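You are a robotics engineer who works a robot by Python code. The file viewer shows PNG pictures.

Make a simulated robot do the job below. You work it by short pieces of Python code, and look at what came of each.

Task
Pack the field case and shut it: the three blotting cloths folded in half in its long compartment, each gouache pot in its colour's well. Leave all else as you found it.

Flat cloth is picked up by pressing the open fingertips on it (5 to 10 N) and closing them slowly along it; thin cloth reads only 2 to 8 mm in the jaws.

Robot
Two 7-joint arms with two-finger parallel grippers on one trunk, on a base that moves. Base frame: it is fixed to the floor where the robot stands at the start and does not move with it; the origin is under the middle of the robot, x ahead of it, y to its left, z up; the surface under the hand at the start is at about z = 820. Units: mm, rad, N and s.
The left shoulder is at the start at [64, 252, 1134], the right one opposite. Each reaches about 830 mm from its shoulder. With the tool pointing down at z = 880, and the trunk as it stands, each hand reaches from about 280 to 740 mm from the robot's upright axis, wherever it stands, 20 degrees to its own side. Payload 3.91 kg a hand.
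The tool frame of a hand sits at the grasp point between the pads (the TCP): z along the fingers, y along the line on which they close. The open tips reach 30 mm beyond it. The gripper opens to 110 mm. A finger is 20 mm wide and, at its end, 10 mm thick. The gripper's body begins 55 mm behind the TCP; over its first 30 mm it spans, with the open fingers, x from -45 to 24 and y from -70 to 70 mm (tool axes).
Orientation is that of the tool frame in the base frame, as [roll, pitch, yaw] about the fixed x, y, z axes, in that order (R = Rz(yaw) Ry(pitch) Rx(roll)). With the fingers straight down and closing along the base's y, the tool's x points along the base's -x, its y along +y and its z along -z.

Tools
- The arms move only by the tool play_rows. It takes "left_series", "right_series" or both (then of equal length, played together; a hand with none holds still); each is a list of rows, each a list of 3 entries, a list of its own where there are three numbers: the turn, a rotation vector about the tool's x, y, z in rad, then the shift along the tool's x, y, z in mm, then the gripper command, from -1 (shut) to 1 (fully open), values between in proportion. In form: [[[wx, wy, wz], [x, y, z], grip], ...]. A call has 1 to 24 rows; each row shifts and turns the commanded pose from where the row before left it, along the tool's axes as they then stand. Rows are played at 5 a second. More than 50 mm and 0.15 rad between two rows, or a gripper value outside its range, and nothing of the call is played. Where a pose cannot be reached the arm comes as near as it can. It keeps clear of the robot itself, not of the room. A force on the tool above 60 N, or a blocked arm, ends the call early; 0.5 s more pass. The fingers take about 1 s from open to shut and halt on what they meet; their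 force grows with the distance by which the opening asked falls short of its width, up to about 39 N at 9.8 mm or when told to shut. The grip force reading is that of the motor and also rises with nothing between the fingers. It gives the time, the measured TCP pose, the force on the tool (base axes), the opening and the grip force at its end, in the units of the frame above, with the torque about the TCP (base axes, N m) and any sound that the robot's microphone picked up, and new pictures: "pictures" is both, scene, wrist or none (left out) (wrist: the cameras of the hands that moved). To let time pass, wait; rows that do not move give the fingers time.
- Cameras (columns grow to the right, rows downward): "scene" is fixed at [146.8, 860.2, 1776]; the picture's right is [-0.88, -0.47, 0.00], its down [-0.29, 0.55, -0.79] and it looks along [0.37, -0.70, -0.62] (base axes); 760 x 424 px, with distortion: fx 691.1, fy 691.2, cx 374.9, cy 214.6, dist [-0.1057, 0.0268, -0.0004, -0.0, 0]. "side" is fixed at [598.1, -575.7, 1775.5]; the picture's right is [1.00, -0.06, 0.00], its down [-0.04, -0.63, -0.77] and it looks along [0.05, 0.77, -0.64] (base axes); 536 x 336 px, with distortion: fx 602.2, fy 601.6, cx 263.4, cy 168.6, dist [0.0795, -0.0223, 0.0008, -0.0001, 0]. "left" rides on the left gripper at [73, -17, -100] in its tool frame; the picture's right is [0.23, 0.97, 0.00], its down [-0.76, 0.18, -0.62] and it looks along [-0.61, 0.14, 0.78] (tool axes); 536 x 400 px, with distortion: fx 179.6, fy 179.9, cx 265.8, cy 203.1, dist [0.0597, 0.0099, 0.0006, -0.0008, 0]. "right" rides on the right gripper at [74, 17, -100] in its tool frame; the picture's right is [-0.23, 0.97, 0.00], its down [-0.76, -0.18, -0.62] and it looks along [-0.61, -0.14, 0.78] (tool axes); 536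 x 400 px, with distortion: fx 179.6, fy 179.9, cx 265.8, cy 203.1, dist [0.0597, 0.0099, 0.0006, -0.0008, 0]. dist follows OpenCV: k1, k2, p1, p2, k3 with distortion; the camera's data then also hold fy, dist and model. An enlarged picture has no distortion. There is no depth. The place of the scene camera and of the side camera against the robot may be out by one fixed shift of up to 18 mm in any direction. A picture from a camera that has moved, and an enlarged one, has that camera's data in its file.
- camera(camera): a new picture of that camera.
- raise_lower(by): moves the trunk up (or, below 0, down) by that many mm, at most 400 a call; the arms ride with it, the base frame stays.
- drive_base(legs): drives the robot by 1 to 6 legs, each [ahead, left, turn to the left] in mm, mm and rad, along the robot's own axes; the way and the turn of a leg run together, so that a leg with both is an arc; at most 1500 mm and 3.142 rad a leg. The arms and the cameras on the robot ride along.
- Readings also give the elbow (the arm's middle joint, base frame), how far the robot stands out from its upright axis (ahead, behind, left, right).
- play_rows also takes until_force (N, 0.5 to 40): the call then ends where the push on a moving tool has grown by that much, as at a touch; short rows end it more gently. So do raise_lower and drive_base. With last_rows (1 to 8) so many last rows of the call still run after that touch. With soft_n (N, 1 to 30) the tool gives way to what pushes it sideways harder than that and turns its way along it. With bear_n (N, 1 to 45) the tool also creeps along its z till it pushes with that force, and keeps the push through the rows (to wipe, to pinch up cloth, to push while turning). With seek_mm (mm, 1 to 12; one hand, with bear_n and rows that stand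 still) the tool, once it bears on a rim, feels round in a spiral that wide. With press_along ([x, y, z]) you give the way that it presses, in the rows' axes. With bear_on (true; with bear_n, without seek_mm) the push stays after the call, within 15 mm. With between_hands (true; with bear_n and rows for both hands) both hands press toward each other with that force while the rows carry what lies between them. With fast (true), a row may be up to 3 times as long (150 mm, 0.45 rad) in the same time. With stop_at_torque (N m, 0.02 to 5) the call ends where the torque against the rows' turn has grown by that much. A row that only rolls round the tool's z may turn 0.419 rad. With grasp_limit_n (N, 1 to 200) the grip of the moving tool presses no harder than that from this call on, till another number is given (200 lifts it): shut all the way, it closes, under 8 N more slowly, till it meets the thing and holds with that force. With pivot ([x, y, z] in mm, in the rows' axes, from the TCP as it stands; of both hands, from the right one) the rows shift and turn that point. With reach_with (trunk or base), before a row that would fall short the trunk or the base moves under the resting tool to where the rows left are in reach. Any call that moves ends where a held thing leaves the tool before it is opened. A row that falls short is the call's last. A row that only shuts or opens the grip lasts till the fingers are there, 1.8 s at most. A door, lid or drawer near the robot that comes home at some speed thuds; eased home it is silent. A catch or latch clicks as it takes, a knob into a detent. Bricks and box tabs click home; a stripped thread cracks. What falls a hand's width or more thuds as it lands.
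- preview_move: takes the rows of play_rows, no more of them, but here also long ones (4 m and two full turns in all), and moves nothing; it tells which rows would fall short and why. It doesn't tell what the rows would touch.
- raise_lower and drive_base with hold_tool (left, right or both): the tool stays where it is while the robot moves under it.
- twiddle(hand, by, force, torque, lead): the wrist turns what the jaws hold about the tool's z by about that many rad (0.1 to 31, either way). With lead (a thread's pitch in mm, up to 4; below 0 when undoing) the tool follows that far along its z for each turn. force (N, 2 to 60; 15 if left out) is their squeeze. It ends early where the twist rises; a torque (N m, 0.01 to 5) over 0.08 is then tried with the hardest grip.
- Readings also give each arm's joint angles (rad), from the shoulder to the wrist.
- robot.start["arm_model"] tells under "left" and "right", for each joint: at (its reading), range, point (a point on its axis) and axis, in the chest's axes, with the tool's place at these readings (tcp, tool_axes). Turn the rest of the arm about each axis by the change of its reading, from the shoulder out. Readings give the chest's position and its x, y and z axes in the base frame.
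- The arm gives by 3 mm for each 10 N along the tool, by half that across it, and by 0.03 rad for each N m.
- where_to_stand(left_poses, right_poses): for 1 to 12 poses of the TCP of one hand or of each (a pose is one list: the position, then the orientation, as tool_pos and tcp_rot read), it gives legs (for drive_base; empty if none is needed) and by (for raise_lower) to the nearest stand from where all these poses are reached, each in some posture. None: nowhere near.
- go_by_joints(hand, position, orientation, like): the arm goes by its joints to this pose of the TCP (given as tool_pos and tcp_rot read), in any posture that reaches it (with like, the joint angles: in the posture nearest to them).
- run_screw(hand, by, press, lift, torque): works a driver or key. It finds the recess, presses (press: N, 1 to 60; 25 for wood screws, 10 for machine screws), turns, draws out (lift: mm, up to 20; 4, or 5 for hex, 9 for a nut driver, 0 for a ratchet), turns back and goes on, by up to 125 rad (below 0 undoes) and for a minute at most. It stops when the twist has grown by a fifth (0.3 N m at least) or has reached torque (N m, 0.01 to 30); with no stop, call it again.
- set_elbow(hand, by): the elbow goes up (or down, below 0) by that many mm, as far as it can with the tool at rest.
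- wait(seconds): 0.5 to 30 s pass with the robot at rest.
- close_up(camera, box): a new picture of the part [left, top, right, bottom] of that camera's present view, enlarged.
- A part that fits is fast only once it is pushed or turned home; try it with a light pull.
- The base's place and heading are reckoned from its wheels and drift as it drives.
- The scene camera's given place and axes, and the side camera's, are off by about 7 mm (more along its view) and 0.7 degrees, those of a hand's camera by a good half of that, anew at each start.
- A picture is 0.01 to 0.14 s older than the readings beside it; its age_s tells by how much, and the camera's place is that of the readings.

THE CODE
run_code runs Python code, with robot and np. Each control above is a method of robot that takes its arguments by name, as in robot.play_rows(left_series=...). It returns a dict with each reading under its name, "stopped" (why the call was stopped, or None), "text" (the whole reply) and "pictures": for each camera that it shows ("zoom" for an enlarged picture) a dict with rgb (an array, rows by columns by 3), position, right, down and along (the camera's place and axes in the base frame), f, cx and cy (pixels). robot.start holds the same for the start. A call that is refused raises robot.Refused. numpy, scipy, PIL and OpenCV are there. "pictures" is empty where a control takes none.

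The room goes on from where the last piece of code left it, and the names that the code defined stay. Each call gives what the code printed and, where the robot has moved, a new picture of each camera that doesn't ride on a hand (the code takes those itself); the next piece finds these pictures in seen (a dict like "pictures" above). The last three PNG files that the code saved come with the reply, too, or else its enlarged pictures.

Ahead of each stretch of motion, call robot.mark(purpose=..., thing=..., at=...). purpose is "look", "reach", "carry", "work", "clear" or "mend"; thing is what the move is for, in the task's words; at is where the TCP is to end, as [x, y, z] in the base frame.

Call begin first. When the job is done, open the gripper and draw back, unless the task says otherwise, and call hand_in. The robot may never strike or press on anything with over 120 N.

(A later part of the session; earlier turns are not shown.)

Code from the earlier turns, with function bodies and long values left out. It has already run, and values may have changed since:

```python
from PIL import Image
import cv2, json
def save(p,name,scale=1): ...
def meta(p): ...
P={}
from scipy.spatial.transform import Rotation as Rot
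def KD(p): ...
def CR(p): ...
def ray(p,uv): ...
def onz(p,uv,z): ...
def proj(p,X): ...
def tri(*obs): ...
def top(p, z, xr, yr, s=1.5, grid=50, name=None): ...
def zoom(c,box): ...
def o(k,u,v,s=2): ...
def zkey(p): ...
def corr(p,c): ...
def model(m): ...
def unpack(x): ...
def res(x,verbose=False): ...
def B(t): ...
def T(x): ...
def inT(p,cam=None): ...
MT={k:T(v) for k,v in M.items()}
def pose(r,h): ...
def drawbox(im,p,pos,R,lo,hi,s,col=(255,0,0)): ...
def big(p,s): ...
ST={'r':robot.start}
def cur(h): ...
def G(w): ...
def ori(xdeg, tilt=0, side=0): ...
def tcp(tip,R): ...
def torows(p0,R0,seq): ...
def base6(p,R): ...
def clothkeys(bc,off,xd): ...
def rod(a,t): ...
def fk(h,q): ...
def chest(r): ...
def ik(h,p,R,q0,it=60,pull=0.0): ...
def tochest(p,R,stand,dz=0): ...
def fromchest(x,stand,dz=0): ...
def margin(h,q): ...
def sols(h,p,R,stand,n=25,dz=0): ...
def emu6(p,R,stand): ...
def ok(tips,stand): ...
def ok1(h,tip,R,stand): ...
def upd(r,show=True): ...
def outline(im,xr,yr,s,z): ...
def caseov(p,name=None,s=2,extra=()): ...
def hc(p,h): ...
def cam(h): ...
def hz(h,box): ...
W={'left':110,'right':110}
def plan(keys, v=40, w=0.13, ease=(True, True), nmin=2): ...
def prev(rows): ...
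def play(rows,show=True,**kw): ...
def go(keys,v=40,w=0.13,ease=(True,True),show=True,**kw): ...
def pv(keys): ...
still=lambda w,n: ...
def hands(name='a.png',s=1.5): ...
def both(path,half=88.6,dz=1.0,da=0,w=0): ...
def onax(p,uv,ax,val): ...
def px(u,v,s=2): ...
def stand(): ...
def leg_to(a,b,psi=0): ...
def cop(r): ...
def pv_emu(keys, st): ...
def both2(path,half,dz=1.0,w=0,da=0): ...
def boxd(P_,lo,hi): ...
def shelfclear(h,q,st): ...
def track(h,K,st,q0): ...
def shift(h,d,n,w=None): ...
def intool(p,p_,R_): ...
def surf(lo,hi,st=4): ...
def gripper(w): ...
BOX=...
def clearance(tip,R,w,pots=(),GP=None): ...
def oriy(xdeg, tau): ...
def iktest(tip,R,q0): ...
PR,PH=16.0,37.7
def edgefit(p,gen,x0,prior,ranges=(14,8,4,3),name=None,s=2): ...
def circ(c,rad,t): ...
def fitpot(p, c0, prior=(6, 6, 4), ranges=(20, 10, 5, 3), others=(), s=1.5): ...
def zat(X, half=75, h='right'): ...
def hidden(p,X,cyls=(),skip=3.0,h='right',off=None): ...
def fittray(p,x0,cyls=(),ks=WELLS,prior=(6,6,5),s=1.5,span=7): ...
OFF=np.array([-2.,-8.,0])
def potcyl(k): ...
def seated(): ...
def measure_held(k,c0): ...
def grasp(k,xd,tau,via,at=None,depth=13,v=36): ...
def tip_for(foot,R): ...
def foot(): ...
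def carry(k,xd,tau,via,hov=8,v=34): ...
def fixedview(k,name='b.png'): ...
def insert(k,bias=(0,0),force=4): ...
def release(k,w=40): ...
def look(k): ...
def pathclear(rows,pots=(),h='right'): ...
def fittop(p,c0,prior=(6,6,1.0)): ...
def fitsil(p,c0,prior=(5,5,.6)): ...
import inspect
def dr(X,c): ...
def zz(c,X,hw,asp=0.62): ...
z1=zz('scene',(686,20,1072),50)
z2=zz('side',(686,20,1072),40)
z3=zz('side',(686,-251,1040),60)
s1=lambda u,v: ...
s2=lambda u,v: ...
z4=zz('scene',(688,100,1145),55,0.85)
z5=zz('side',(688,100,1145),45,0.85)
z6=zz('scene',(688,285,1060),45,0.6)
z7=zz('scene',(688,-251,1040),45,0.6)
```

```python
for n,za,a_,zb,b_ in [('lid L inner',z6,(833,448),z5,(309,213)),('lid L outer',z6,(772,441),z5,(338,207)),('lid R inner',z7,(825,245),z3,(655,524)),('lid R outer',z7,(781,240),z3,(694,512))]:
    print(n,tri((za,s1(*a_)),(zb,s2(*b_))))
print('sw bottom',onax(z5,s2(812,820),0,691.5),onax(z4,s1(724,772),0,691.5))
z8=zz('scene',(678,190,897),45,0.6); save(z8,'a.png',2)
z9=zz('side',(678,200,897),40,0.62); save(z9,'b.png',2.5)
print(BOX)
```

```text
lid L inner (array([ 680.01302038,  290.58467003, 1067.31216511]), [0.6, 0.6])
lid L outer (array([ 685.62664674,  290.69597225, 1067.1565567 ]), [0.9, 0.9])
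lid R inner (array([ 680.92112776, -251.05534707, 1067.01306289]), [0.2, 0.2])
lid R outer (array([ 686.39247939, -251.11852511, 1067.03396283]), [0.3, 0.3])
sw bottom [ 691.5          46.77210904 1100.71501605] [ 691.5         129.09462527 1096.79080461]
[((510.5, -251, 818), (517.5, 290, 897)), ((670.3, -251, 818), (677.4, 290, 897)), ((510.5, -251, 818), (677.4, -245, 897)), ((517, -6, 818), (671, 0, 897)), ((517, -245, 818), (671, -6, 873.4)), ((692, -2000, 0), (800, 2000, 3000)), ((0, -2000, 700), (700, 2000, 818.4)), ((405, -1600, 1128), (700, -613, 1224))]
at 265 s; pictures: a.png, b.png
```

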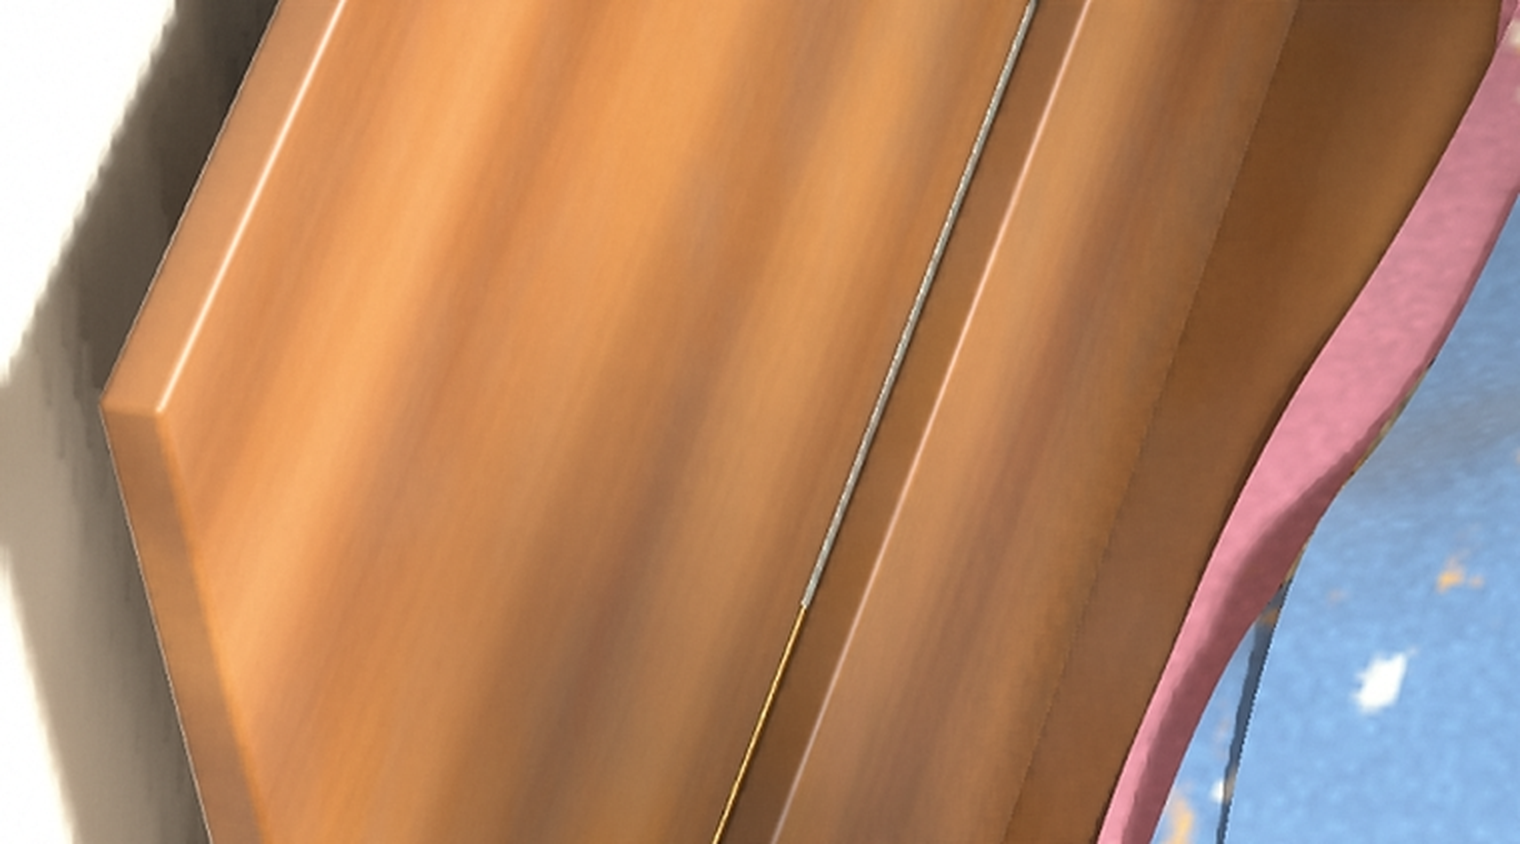

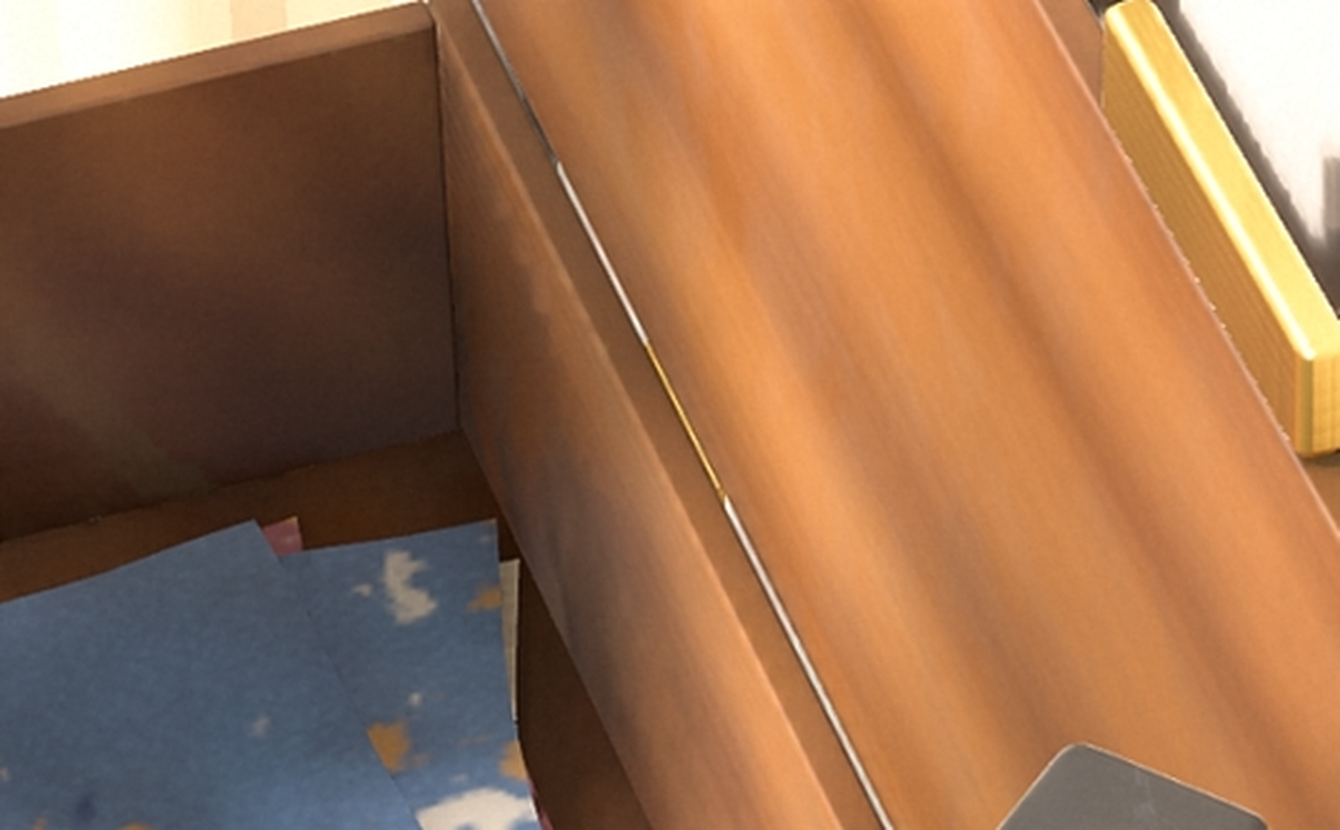

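```python
print('hinge',tri((z8,s1(804,605)),(z9,s2(724,497))))
def line_isect(za,pa,zb,pb):
    # edge parallel to b: intersect in the a-z plane
    o1,d1=ray(za,pa); o2,d2=ray(zb,pb); A=np.array([[d1[0],-d2[0]],[d1[2],-d2[2]]]); s_=np.linalg.solve(A,(o2-o1)[[0,2]]); return o1+s_[0]*d1, o2+s_[1]*d2
print('hinge line',line_isect(z8,s1(1030,5),z9,s2(880,815)))
print('back wall inner top edge',line_isect(z8,s1(941,400),z9,s2(700,535)))
print('lid top inner',line_isect(z8,s1(250,215),z9,s2(1200,290)))
za=zz('scene',(594,145,850),85,0.62); save(za,'a.png',2)
zb=zz('side',(594,145,860),62,0.7); save(zb,'b.png',2.5)
print(ST['r']['text'])
```

```text
hinge (array([677.4111881 , 183.87562283, 897.48966658]), [0.6, 0.6])
hinge line (array([689.26707558,  78.19161157, 860.97853109]), array([689.26707558, 158.08163041, 860.97853109]))
back wall inner top edge (array([724.23771197,  40.5458945 , 732.86395468]), array([724.23771197, 348.57548387, 732.86395468]))
lid top inner (array([731.17755001, 179.875321  , 941.58978434]), array([731.17755001, 153.41024701, 941.58978434]))
time: 264.5
left_tool_pos: [316.3, 438.9, 1018.6]
left_tcp_rot: [3.138, 0.0, 2.477]
left_ft_force: [0.3, -0.1, 0.5]
left_moment: [0.0, 0.03, 0.0]
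left_width: 61.0
left_gripper_force: 0.1
left_joint angles: [2.234, 0.824, -1.566, 2.122, 1.759, -1.628, 0.353]
left_elbow: [131.0, 684.1, 1185.0]
right_tool_pos: [612.9, 127.8, 908.9]
right_tcp_rot: [-3.138, -0.576, 1.476]
right_ft_force: [0.9, -0.1, 0.5]
right_moment: [-0.01, 0.05, 0.06]
right_width: 30.2
right_gripper_force: 18.5
right_joint angles: [1.981, 0.766, -1.689, 1.459, -1.262, 0.918, -0.63]
right_elbow: [411.0, -211.0, 1119.1]
right joints allow a turn about the tool's z of: [4.189, -2.269]
trunk travel left (down, up): [-400.0, 114.0]
robot x, y, heading: [-28.1, 137.8, 0.29]
stands out: [660.0, 290.0, 540.0, 530.0]
chest position: [14.1, 153.7, 1145.8]
chest axes: [[0.8566, 0.2519, -0.4504], [-0.2821, 0.9594, 0.0], [0.4321, 0.127, 0.8928]]
stopped in row 9 (right hand): the force on the tool changed by as much as was asked; the commanded pose now lies on the row's line, as far along as the tool got
at 265 s; pictures: a.png, b.png
```

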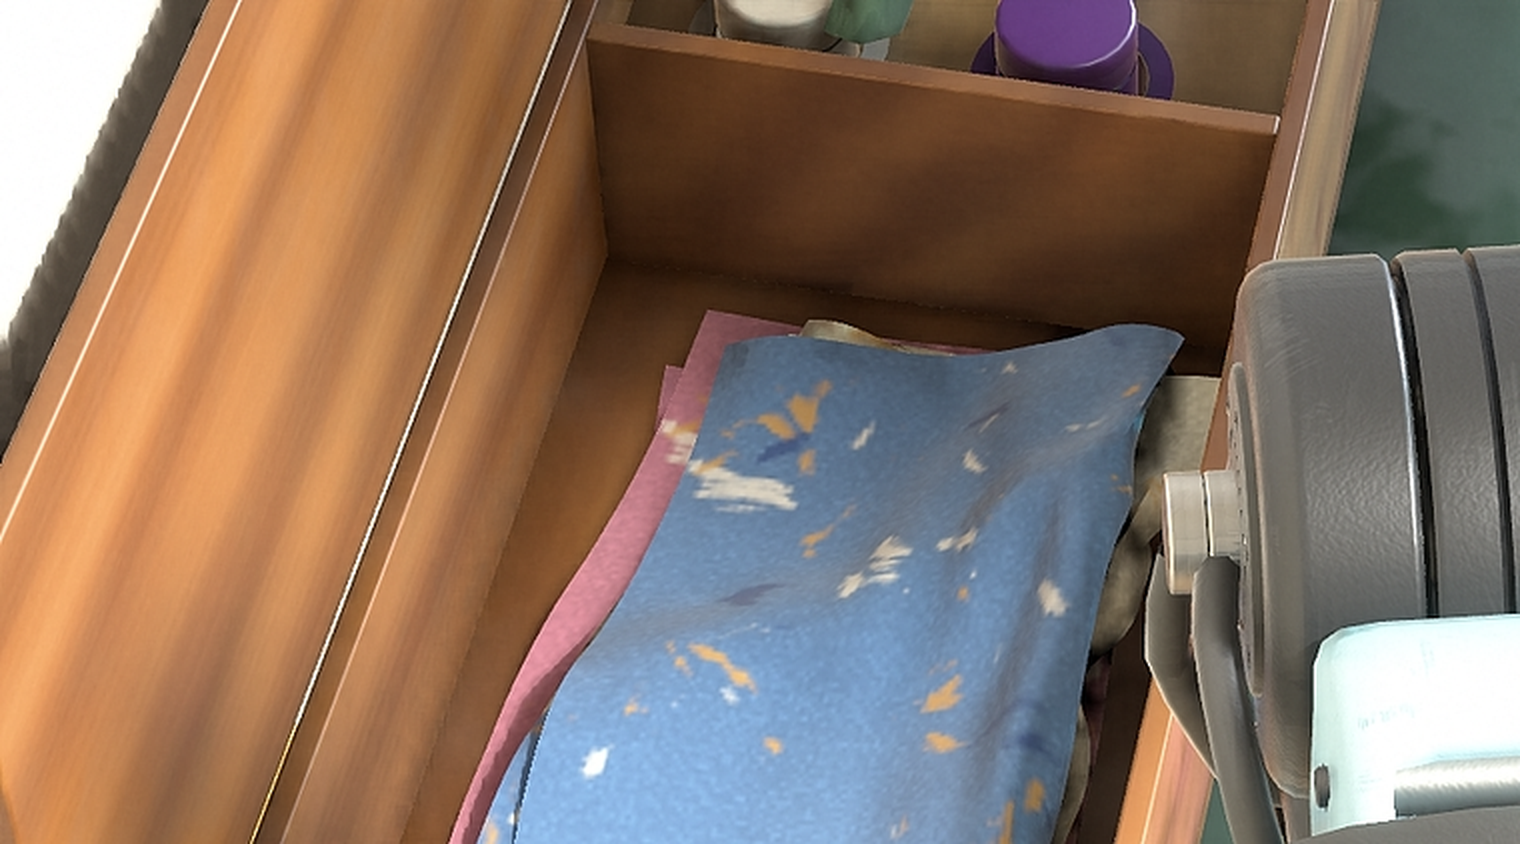

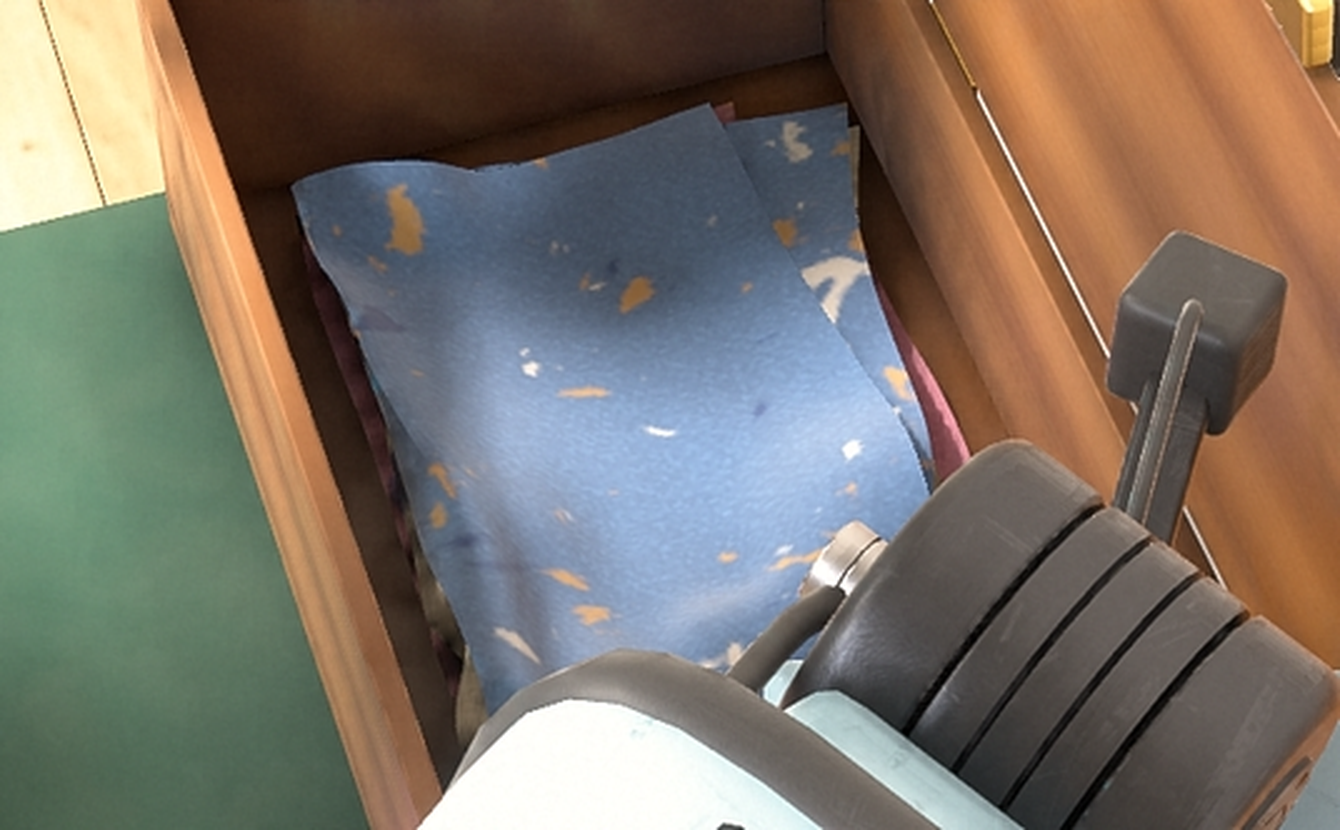

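```python
HG=np.array([677.4,20,897.5])
def lidpt(th,r,n,b=20): 
    t=np.radians(th); return np.array([HG[0]-r*np.sin(t)+n*np.cos(t),b,HG[2]+r*np.cos(t)+n*np.sin(t)])
print([ (np.round(j['range'],2)) for j in robot.start['arm_model']['right']['joints']] if 'joints' in robot.start['arm_model']['right'] else robot.start['arm_model']['right'])
```

```text
{'at': [2.6721, 0.22445, -1.58109, 1.47637, -0.95784, 1.75475, -1.83661], 'range': [[-1.15192, 2.96706], [-0.40143, 2.56563], [-2.56563, 2.56563], [0.03491, 2.51327], [-2.86234, 2.86234], [-2.00713, 2.00713], [-3.00197, 3.00197]], 'point': [[20.0, -182.0, 0.0], [20.0, -252.0, 0.0], [64.0, -274.2, 86.8], [170.1, -296.8, 295.2], [197.8, -212.9, 347.6], [229.3, -14.6, 405.1], [253.9, -14.8, 355.9]], 'axis': [[0.0, -1.0, 0.0], [0.8918, 0.0, -0.4524], [0.441, -0.2226, 0.8694], [-0.8907, 0.01, 0.4544], [0.151, 0.9495, 0.2751], [-0.8631, 0.2623, -0.4317], [0.4462, -0.0044, -0.8949]], 'slides': [False, False, False, False, False, False, False], 'tcp': [314.1, -15.4, 235.1], 'tool_axes': [[-0.8949, -0.0005, -0.4462], [0.0016, 1.0, -0.0042], [0.4462, -0.0044, -0.8949]]}
at 265 s; pictures: none, as the robot has not moved
```

```python
def lidR(al,tau=0,xd=90): return ori(xd,al)@Rot.from_euler('y',-tau,degrees=True).as_matrix()
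p_,R_=cur('right'); tip0=p_+30*R_[:,2]; print(np.round(tip0,1))
def lidkeys(tau=0,xd=90,aend=68,b=20):
    K=[(tip0+[0,0,20],R_,37),(tip0+[-6,0,45],R_,37),(np.array([615,-20,1040]),lidR(12,-20 if xd>0 else 0,80 if xd>0 else 0),25),(np.array([650,b-10,1100]),lidR(24,tau,xd),20),(np.array([680,b,1090]),lidR(26,tau,xd),20),(np.array([680,b,1072]),lidR(26,tau,xd),20)]
    for th in(10,20,30,40,50,60,70,80,90):
        al=np.interp(th,[0,20,40,60,90],[26,28,40,53,aend]); K.append((lidpt(th,172,3,b)+OFF,lidR(al,tau,xd),13))
    K.append((np.array([470,b,910]),lidR(aend,tau,xd),13))
    return K
for tau,xd in((0,90),(-15,90),(0,-90)):
    print(tau,xd,pv({'right':lidkeys(tau,xd)}))
# own IK for joint margins
r=ST['r']; q=np.array(r['right_joint angles']); cp=T(r['chest position']); cA=np.array([T(x) for x in r['chest axes']]).T
for tau in (0,-15):
    q=np.array(r['right_joint angles'])
    for tip,R,w in lidkeys(tau):
        q,e=ik('right',cA.T@(tcp(tip,R)-cp),cA.T@R,q,pull=.1); pts=fk('right',q)[2]@cA.T+cp
        print(np.round(tip),np.round(q,2),round(e,4),'elbow',np.round(pts[3]),'wrist',np.round(pts[5]))
    print()
```

```text
[629.8 -38.2 883.7]
0 90 every row is in reach
-15 90 right hand would fall short: row 14, 15, 16 (row 14: joint 5 at its end (1 is at the shoulder); short by 28.0 mm and 0.07 rad; another posture of the arm reaches the last pose; with reach_with the robot looks for a place from which the rows are in reach)
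0 -90 right hand would fall short: row 13, 14, 15, 16 (row 13: joint 5, 7 at its end (1 is at the shoulder); short by 4.0 mm and 0.017 rad; another posture of the arm reaches the last pose; with reach_with the robot looks for a place from which the rows are in reach)
[630. -38. 904.] [ 1.97  0.78 -1.61  1.47 -1.29  0.98 -0.6 ] 0.0 elbow [ 331. -322. 1118.] wrist [ 585. -150. 1088.]
[624. -38. 929.] [ 1.98  0.8  -1.55  1.51 -1.31  1.04 -0.56] 0.0 elbow [ 327. -327. 1122.] wrist [ 579. -150. 1113.]
[ 615  -20 1040] [ 2.21  0.71 -1.52  1.57 -1.41  1.3  -0.57] 0.0 elbow [ 341. -305. 1185.] wrist [ 559.  -94. 1239.]
[ 650   10 1100] [ 2.39  0.44 -1.61  1.41 -1.62  1.49 -0.6 ] 0.0 elbow [ 369. -225. 1243.] wrist [ 560.   10. 1301.]
[ 680   20 1090] [ 2.35  0.38 -1.61  1.3  -1.67  1.45 -0.65] 0.0 elbow [ 379. -205. 1234.] wrist [ 584.   20. 1288.]
[ 680   20 1072] [ 2.32  0.39 -1.61  1.32 -1.7   1.43 -0.63] 0.0 elbow [ 381. -208. 1224.] wrist [ 584.   20. 1270.]
[ 648.   12. 1067.] [ 2.33  0.48 -1.61  1.52 -1.73  1.44 -0.52] 0.0 elbow [ 370. -237. 1224.] wrist [ 549.   12. 1263.]
[ 619.   12. 1060.] [ 2.33  0.53 -1.61  1.68 -1.76  1.45 -0.42] 0.0 elbow [ 363. -254. 1222.] wrist [ 516.   12. 1254.]
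[ 592.   12. 1048.] [ 2.31  0.6  -1.62  1.89 -1.89  1.43 -0.25] 0.0 elbow [ 354. -274. 1215.] wrist [ 469.   12. 1230.]
[ 567.   12. 1031.] [ 2.29  0.65 -1.66  2.08 -2.06  1.44 -0.1 ] 0.0 elbow [ 349. -287. 1205.] wrist [ 426.   12. 1200.]
[ 546.   12. 1010.] [ 2.26  0.67 -1.73  2.23 -2.26  1.47  0.07] 0.0 elbow [ 347. -292. 1195.] wrist [ 386.   12. 1162.]
[528.  12. 986.] [ 2.24  0.65 -1.85  2.35 -2.48  1.51  0.23] 0.0 elbow [ 351. -289. 1186.] wrist [ 352.   12. 1118.]
[515.  12. 959.] [ 2.25  0.6  -2.02  2.4  -2.68  1.56  0.41] 0.0 elbow [ 360. -275. 1185.] wrist [ 328.   12. 1076.]
[507.  12. 930.] [ 2.3   0.46 -2.27  2.41 -2.83  1.6   0.66] 0.0 elbow [ 376. -238. 1200.] wrist [ 311.   12. 1030.]
[503.  12. 900.] [ 2.39  0.17 -2.56  2.37 -2.86  1.65  1.04] 0.017 elbow [ 393. -151. 1228.] wrist [299.  12. 983.]
[470  20 910] [ 2.36  0.15 -2.5   2.46 -2.83  1.78  1.04] 0.0 elbow [ 396. -142. 1221.] wrist [266.  20. 992.]

[630. -38. 904.] [ 1.97  0.78 -1.61  1.47 -1.29  0.98 -0.6 ] 0.0 elbow [ 331. -322. 1118.] wrist [ 585. -150. 1088.]
[624. -38. 929.] [ 1.98  0.8  -1.55  1.51 -1.31  1.04 -0.56] 0.0 elbow [ 327. -327. 1122.] wrist [ 579. -150. 1113.]
[ 615  -20 1040] [ 2.21  0.71 -1.52  1.57 -1.41  1.3  -0.57] 0.0 elbow [ 341. -305. 1185.] wrist [ 559.  -94. 1239.]
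[ 650   10 1100] [ 2.29  0.57 -1.48  1.46 -1.54  1.35 -0.71] 0.0 elbow [ 360. -264. 1214.] wrist [ 564.  -47. 1294.]
[ 680   20 1090] [ 2.25  0.5  -1.48  1.35 -1.59  1.31 -0.76] 0.0 elbow [ 372. -245. 1205.] wrist [ 587.  -37. 1281.]
[ 680   20 1072] [ 2.22  0.51 -1.47  1.38 -1.62  1.29 -0.75] 0.0 elbow [ 372. -248. 1195.] wrist [ 587.  -37. 1263.]
[ 648.   12. 1067.] [ 2.21  0.61 -1.46  1.56 -1.65  1.29 -0.65] 0.0 elbow [ 359. -276. 1190.] wrist [ 552.  -45. 1257.]
[ 619.   12. 1060.] [ 2.2   0.67 -1.46  1.72 -1.7   1.29 -0.56] 0.0 elbow [ 348. -294. 1185.] wrist [ 520.  -45. 1248.]
[ 592.   12. 1048.] [ 2.16  0.75 -1.46  1.93 -1.86  1.25 -0.42] 0.0 elbow [ 334. -316. 1173.] wrist [ 473.  -45. 1224.]
[ 567.   12. 1031.] [ 2.11  0.81 -1.47  2.12 -2.05  1.23 -0.28] 0.0 elbow [ 322. -332. 1159.] wrist [ 431.  -45. 1194.]
[ 546.   12. 1010.] [ 2.04  0.86 -1.51  2.27 -2.29  1.23 -0.16] 0.0 elbow [ 313. -343. 1140.] wrist [ 391.  -45. 1157.]
[528.  12. 986.] [ 1.93  0.89 -1.54  2.39 -2.56  1.26 -0.06] 0.0 elbow [ 305. -349. 1113.] wrist [ 358.  -45. 1114.]
[515.  12. 959.] [ 1.78  0.9  -1.56  2.44 -2.83  1.29 -0.02] 0.0 elbow [ 297. -351. 1078.] wrist [ 335.  -45. 1072.]
[507.  12. 930.] [ 1.58  0.9  -1.53  2.47 -2.86  1.3  -0.03] 0.267 elbow [ 281. -352. 1036.] wrist [ 313.  -45. 1030.]
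[503.  12. 900.] [ 1.4   0.9  -1.51  2.47 -2.86  1.3  -0.04] 0.5586 elbow [ 259. -352. 1000.] wrist [291. -45. 994.]
[470  20 910] [ 2.09  0.68 -2.29  2.51 -2.86  1.54  0.52] 0.5564 elbow [ 346. -303. 1132.] wrist [273. -37. 993.]
at 265 s; pictures: scene, side
```

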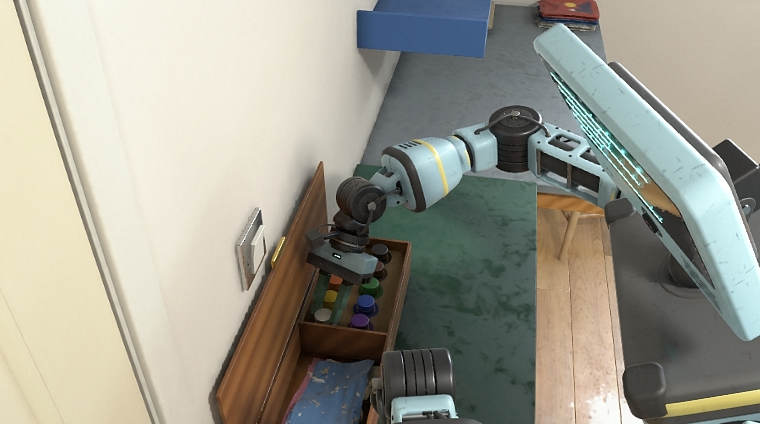

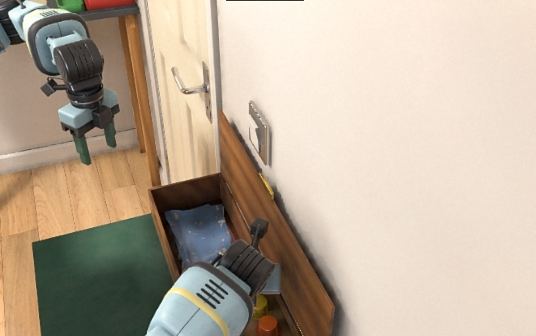

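```python
LB=[((680.4,-251,897),(686.4,291,1067.2)),((680.3,-9.5,1067),(686,48.7,1083.4)),((701.3,-2000,0),(800,2000,3000)),((691.4,47,1097),(702,132,1183)),((680.5,67,1112),(702,112,1169))]
def lclear(tip,R,w):
    X=gripper(w)@R.T+tcp(tip,R); d=[]
    for lo,hi in LB:
        q=np.maximum(np.array(lo)-X,X-np.array(hi)); d.append(round((np.linalg.norm(np.maximum(q,0),axis=1)+np.minimum(q.max(1),0)).min(),1))
    return d
def arc(th,al,w,s,gap,b=15,tau=0):
    # the lower pad lies 'gap' under the tab's inner end edge and reaches s past it
    R=lidR(al,tau); E=lidpt(th,185.9,0,b); t=np.radians(al); f=np.array([np.sin(t),0,-np.cos(t)]); y=np.array([np.cos(t),0,np.sin(t)])
    return E+s*f+(w/2-gap)*y,R,w
for tau in (0,10):
  for aend in (50,55,60):
    q=np.array(r['right_joint angles']); K=lidkeys(tau)[:6]+[arc(th,np.interp(th,[0,20,45,90],[26,28,40,aend]),18,12,1,tau=tau) for th in range(10,91,10)]
    for tip,R,w in K:
        q,e=ik('right',cA.T@(tcp(tip,R)-cp),cA.T@R,q,pull=.1); pts=fk('right',q)[2]@cA.T+cp
    print(tau,aend,np.round(tip),np.round(q,2),round(e,4),'elbow',np.round(pts[3]),'wrist',np.round(pts[5]),pv({'right':K}))
for al in (24,26,28):
    R=lidR(al); y=R[:,1]; w=22
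    for zb in (1095,1076):
        tip=np.array([689,15,zb])-w/2*y; print(al,zb,np.round(tip,1),lclear(tip,R,w))
```

```text
0 50 [506.  15. 896.] [ 2.13  0.58 -2.04  2.33 -2.67  1.49  0.39] 0.0 elbow [ 366. -271. 1149.] wrist [ 337.   15. 1037.] every row is in reach
0 55 [506.  15. 897.] [ 2.18  0.53 -2.15  2.35 -2.77  1.53  0.51] 0.0 elbow [ 373. -257. 1162.] wrist [ 326.   15. 1023.] every row is in reach
0 60 [506.  15. 898.] [ 2.24  0.44 -2.28  2.36 -2.84  1.57  0.67] 0.0 elbow [ 382. -232. 1181.] wrist [ 315.   15. 1008.] every row is in reach
10 50 [506.  15. 896.] [ 2.23  0.39 -2.13  2.26 -2.48  1.61  0.55] 0.0 elbow [ 388. -213. 1183.] wrist [ 340.   53. 1035.] every row is in reach
10 55 [506.  15. 897.] [ 2.25  0.34 -2.2   2.28 -2.56  1.65  0.65] 0.0 elbow [ 392. -198. 1189.] wrist [ 328.   53. 1021.] every row is in reach
10 60 [506.  15. 898.] [ 2.28  0.27 -2.28  2.29 -2.62  1.7   0.76] 0.0 elbow [ 396. -179. 1195.] wrist [ 318.   53. 1007.] every row is in reach
24 1095 [ 679.    15.  1090.5] [np.float64(22.1), np.float64(11.7), np.float64(3.2), np.float64(9.9), np.float64(31.0)]
24 1076 [ 679.    15.  1071.5] [np.float64(9.2), np.float64(0.4), np.float64(3.2), np.float64(8.0), np.float64(26.1)]
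26 1095 [ 679.1   15.  1090.2] [np.float64(21.3), np.float64(11.2), np.float64(3.3), np.float64(10.1), np.float64(31.2)]
26 1076 [ 679.1   15.  1071.2] [np.float64(9.2), np.float64(0.2), np.float64(3.3), np.float64(8.1), np.float64(27.9)]
28 1095 [ 679.3   15.  1089.8] [np.float64(20.6), np.float64(10.8), np.float64(3.5), np.float64(11.0), np.float64(31.6)]
28 1076 [ 679.3   15.  1070.8] [np.float64(9.2), np.float64(0.1), np.float64(3.5), np.float64(9.3), np.float64(28.0)]
at 265 s; pictures: scene, side
```

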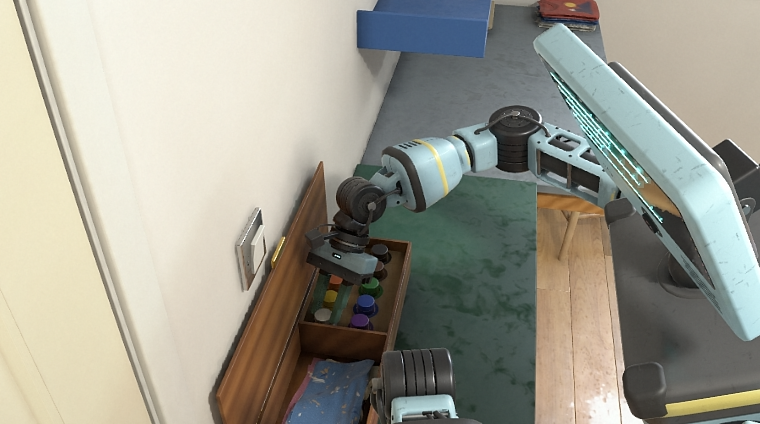

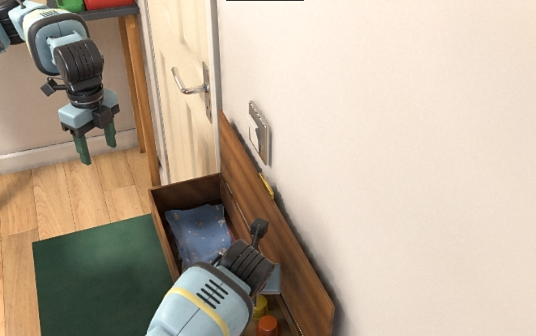

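```python
R=lidR(28); hov=np.array([685,15,1098])-11*R[:,1]+OFF
K=[(tip0+[0,0,20],R_,37),(tip0+[-6,0,45],R_,37),(np.array([615,-22,1030]),lidR(12,-18,80),28),(np.array([645,0,1098]),lidR(26,-2),22),(hov,R,22)]
W0=W['right']; W['right']=37
rows=plan({'right':K},40,.12); W['right']=W0
p,Q=cur('right'); mins=[]
for x in rows['right']:
    p=p+Q@np.array(x[1]); Q=Q@Rot.from_rotvec(x[0]).as_matrix(); tp=p+30*Q[:,2]
    mins.append((np.round(tp).tolist(),[float(v) for v in lclear(tp-OFF,Q,(x[2]+1)*55)]))
for m in mins: print(m)
t=prev(rows); print(t)
assert 'short' not in t and min(min(m[1]) for m in mins)>5
release('white',37)
robot.mark(purpose='reach',thing='lid of the field case (its tab)',at=B(tcp(hov,R)).tolist())
r=go({'right':K},v=40,w=.12)
pr=cam('right'); save(pr,'a.png',2.5)
z1=zz('scene',(684,15,1092),36); z2=zz('side',(684,15,1092),28); save(z1,'b.png',2); save(z2,'c.png',2.5)
```

```text
([630.0, -38.0, 899.0], [8.8, 31.1, 29.7, 94.5, 114.9])
([624.0, -38.0, 928.0], [14.7, 25.3, 35.6, 84.5, 103.0])
([620.0, -36.0, 960.0], [19.0, 33.8, 39.9, 75.7, 90.5])
([617.0, -31.0, 991.0], [27.7, 48.2, 44.7, 64.4, 74.9])
([615.0, -25.0, 1019.0], [37.8, 44.0, 49.9, 60.3, 62.7])
([616.0, -19.0, 1043.0], [39.3, 39.5, 53.8, 63.7, 60.4])
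([620.0, -14.0, 1067.0], [37.0, 36.0, 55.0, 67.3, 67.3])
([629.0, -8.0, 1087.0], [39.5, 30.7, 49.7, 55.2, 65.9])
([642.0, -2.0, 1098.0], [42.7, 28.7, 38.5, 42.3, 54.2])
([660.0, 4.0, 1096.0], [34.9, 19.6, 20.9, 27.3, 42.6])
([673.0, 7.0, 1093.0], [25.3, 14.6, 7.5, 14.8, 34.1])
every row is in reach
t 267.7 stopped None base [-28.2, 137.8, 0.29] chest [13.8, 153.8, 1147.1]
  left tip [429.2 329.8 988.6] z [ 0.003  0.002 -1.   ] xdeg 125.1 w 61.0 gf 0.1 F [0.5 0.  0.5] q [ 2.23  0.82 -1.57  2.12  1.76 -1.63  0.35]
  right tip [ 673.4    7.9 1092.3] z [ 0.468  0.    -0.884] xdeg 90.0 w 22.2 gf 0.0 F [-0.1 -0.2 -0.3] q [ 2.44  0.43 -1.75  1.39 -1.61  1.35 -0.61]
  > right joints allow a turn about the tool's z of: [3.491, -2.269]
at 268 s; pictures: scene, side, a.png, b.png, c.png
```

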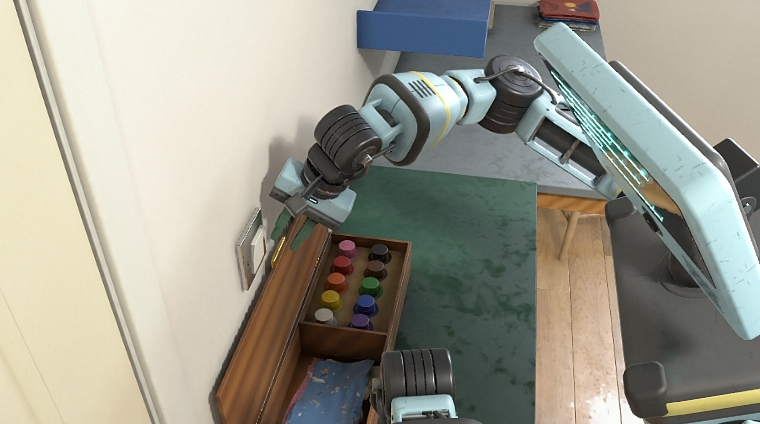

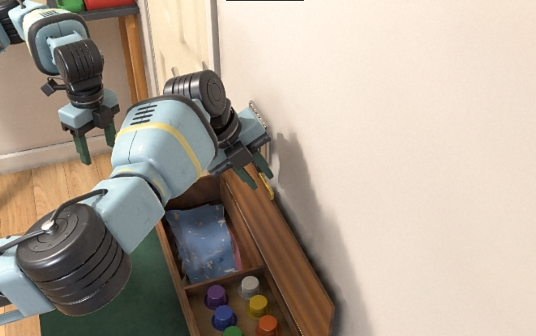

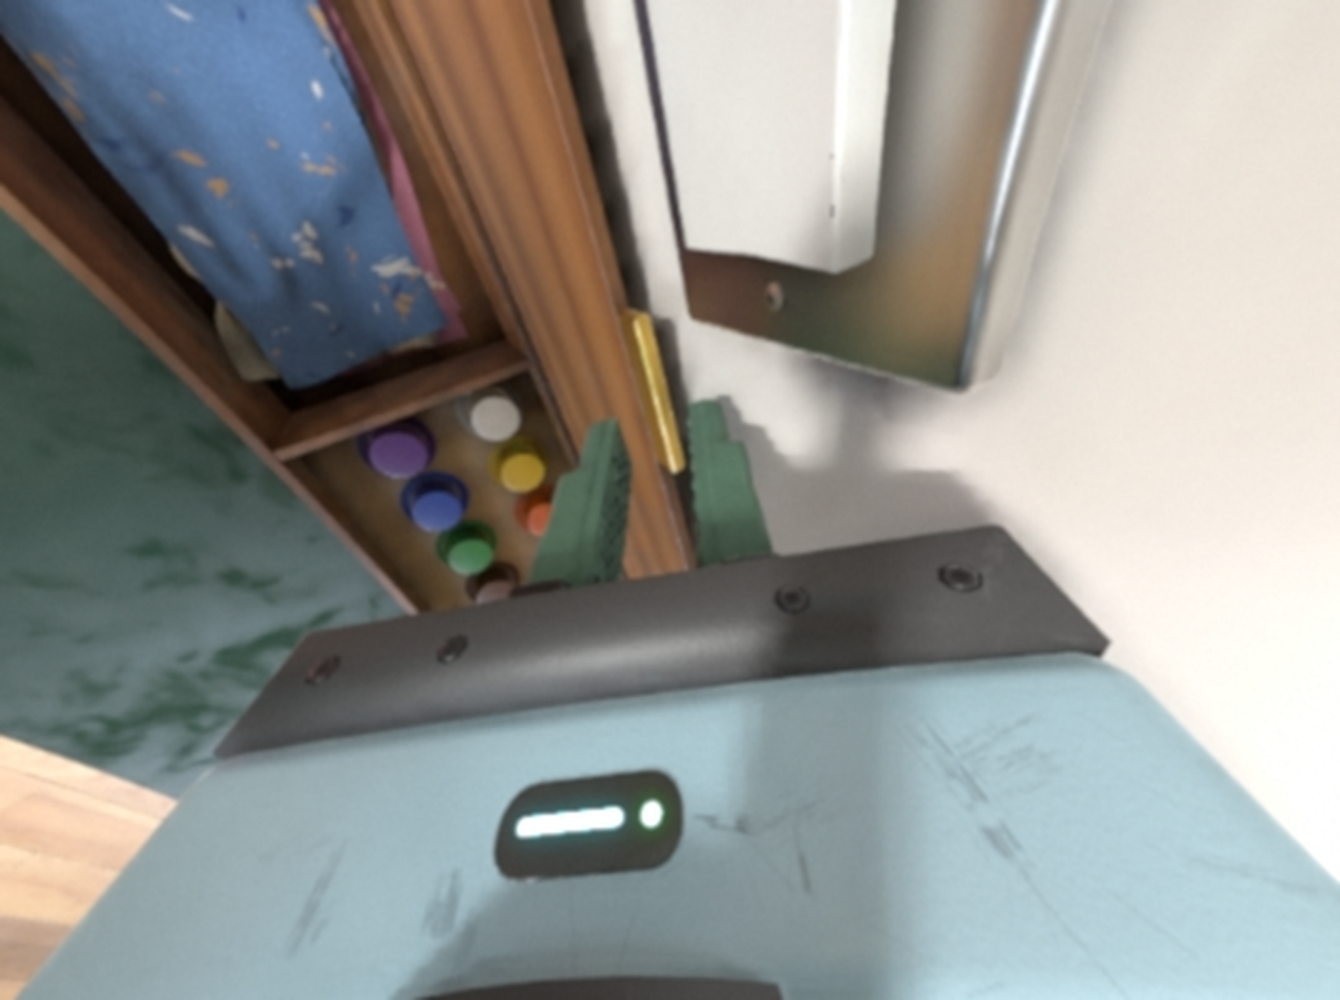

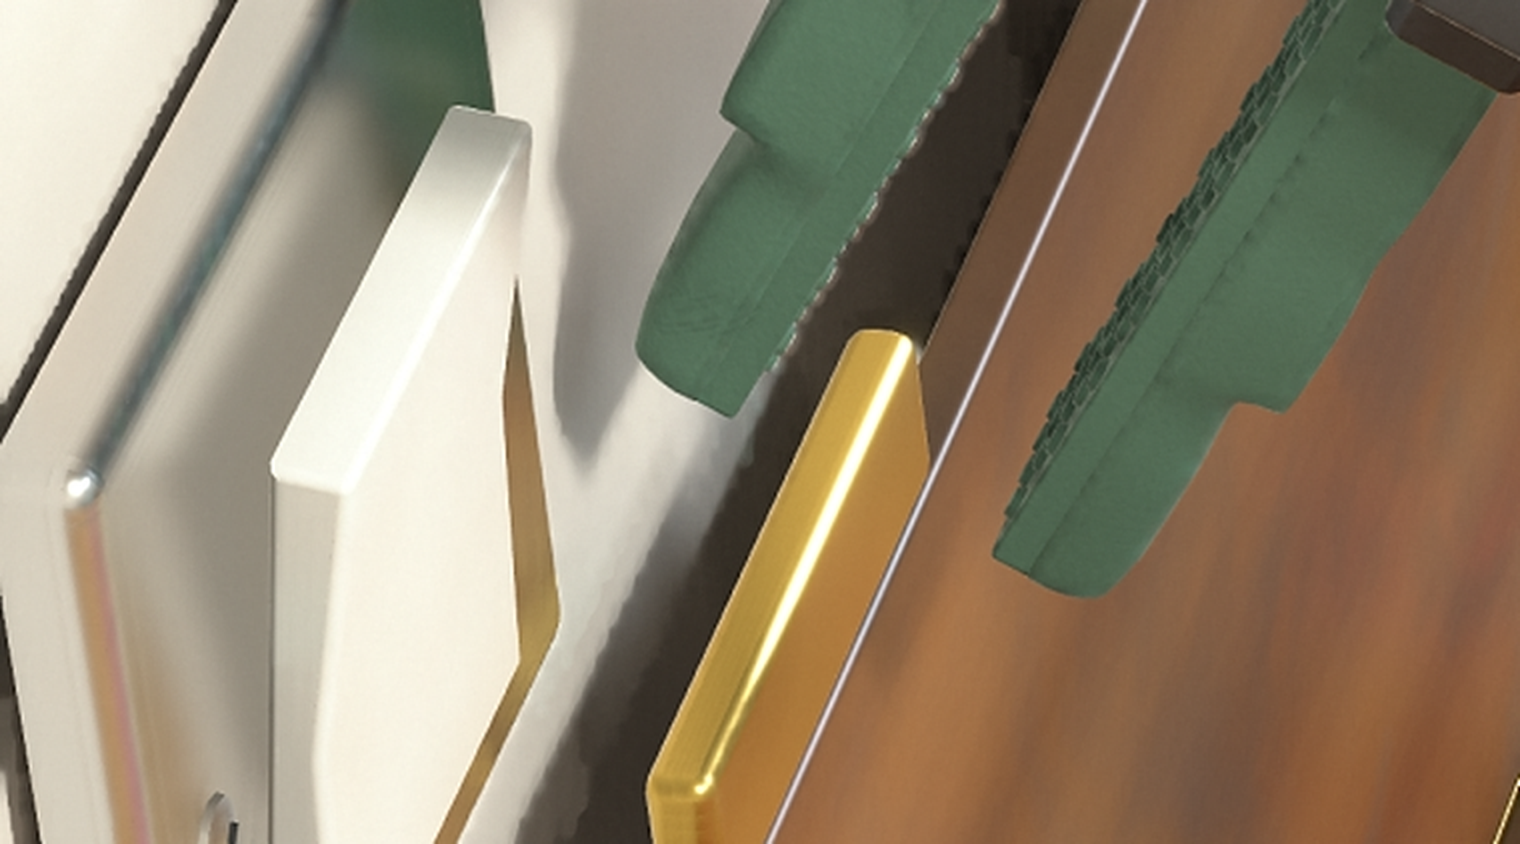

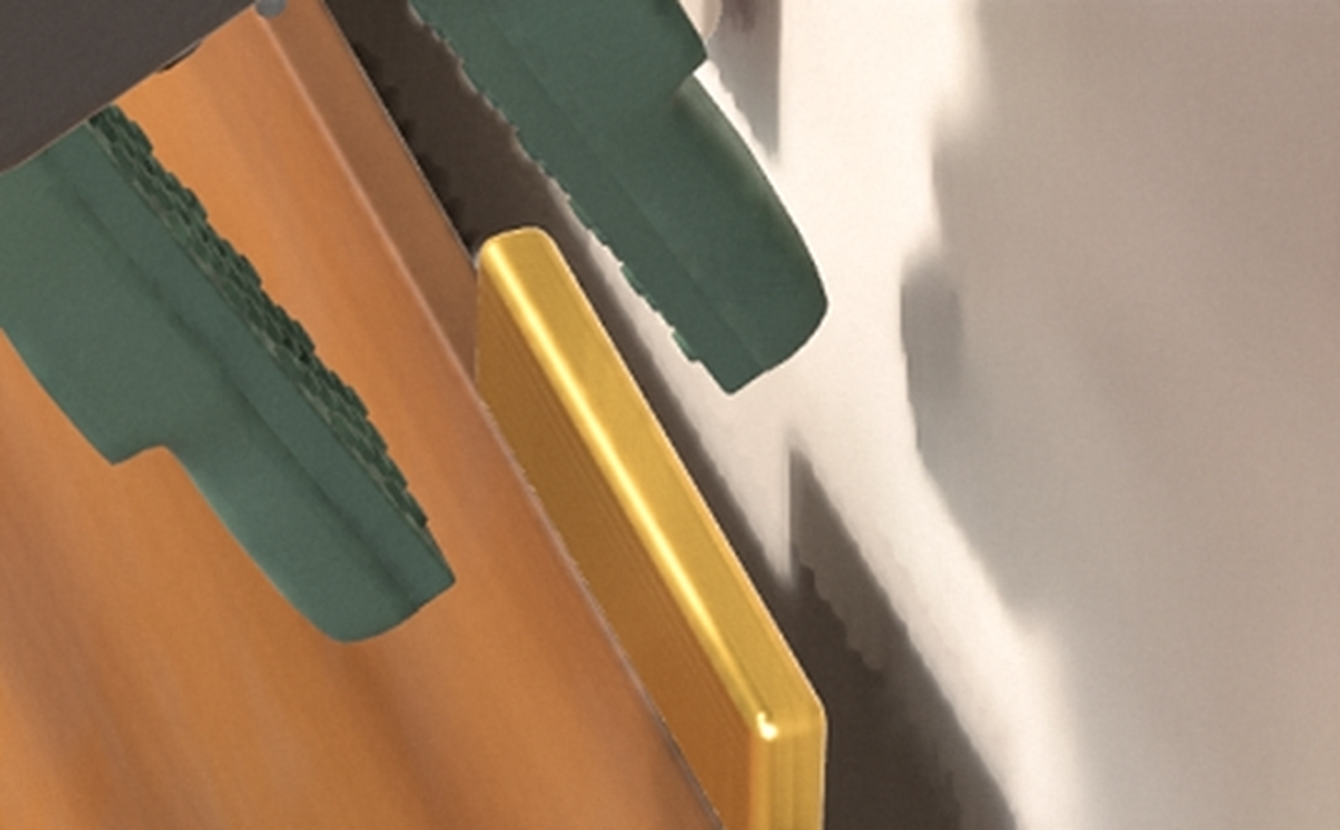

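```python
def tri2(za,pa,zb,pb,wd):
    zb2=dict(zb); zb2['position']=np.array(zb['position'])+[0,wd/2,0]; za2=dict(za); za2['position']=np.array(za['position'])-[0,wd/2,0]
    return tri((za2,pa),(zb2,pb))
p_,R_=cur('right'); tip=p_+30*R_[:,2]
print('told pads',np.round(tip+11.1*R_[:,1],1),np.round(tip-11.1*R_[:,1],1))
for wd in (12,16,20):
    print(wd,tri2(z1,s1(735,418),z2,s2(731,395),wd),tri2(z1,s1(992,556),z2,s2(456,580),wd))
print('tab',tri((z1,s1(712,795)),(z2,s2(477,250))),tri((z1,s1(645,785)),(z2,s2(542,223))))
zt=zz('scene',(594,-125,885),95,0.62); im=cv2.resize(zt['rgb'],None,fx=2,fy=2,interpolation=cv2.INTER_CUBIC); t=np.linspace(0,2*np.pi,40)
for k in MT:
    for q_ in proj(zt,circ(MT[k]+[0,0,20.2],PR,t)): cv2.circle(im,tuple(np.round((q_+.5)*2-.5).astype(int)),1,(0,255,255),-1)
Image.fromarray(im).save('a.png')
zs=zz('side',(594,60,860),85,0.85); save(zs,'b.png',2.5)
zh=hz('right',[130,130,260,260]); 
```

```text
told pads [ 683.2    7.9 1097.5] [ 663.6    7.8 1087.1]
12 (array([ 685.52657352,   15.04766546, 1098.64171253]), [0.3, 0.3]) (array([ 664.45579764,   15.24901425, 1087.23300259]), [0.2, 0.2])
16 (array([ 684.74301629,   15.06566   , 1100.45202347]), [0.4, 0.4]) (array([ 663.72869042,   15.26701776, 1089.07385339]), [0.2, 0.2])
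20 (array([ 683.95945906,   15.08365453, 1102.2623344 ]), [0.4, 0.4]) (array([ 663.00158319,   15.28502126, 1090.9147042 ]), [0.2, 0.2])
tab (array([ 680.38103117,   48.77487813, 1082.67310653]), [0.4, 0.4]) (array([ 685.78473615,   49.30572224, 1083.32039152]), [0.4, 0.4])
at 268 s; pictures: a.png, b.png
```

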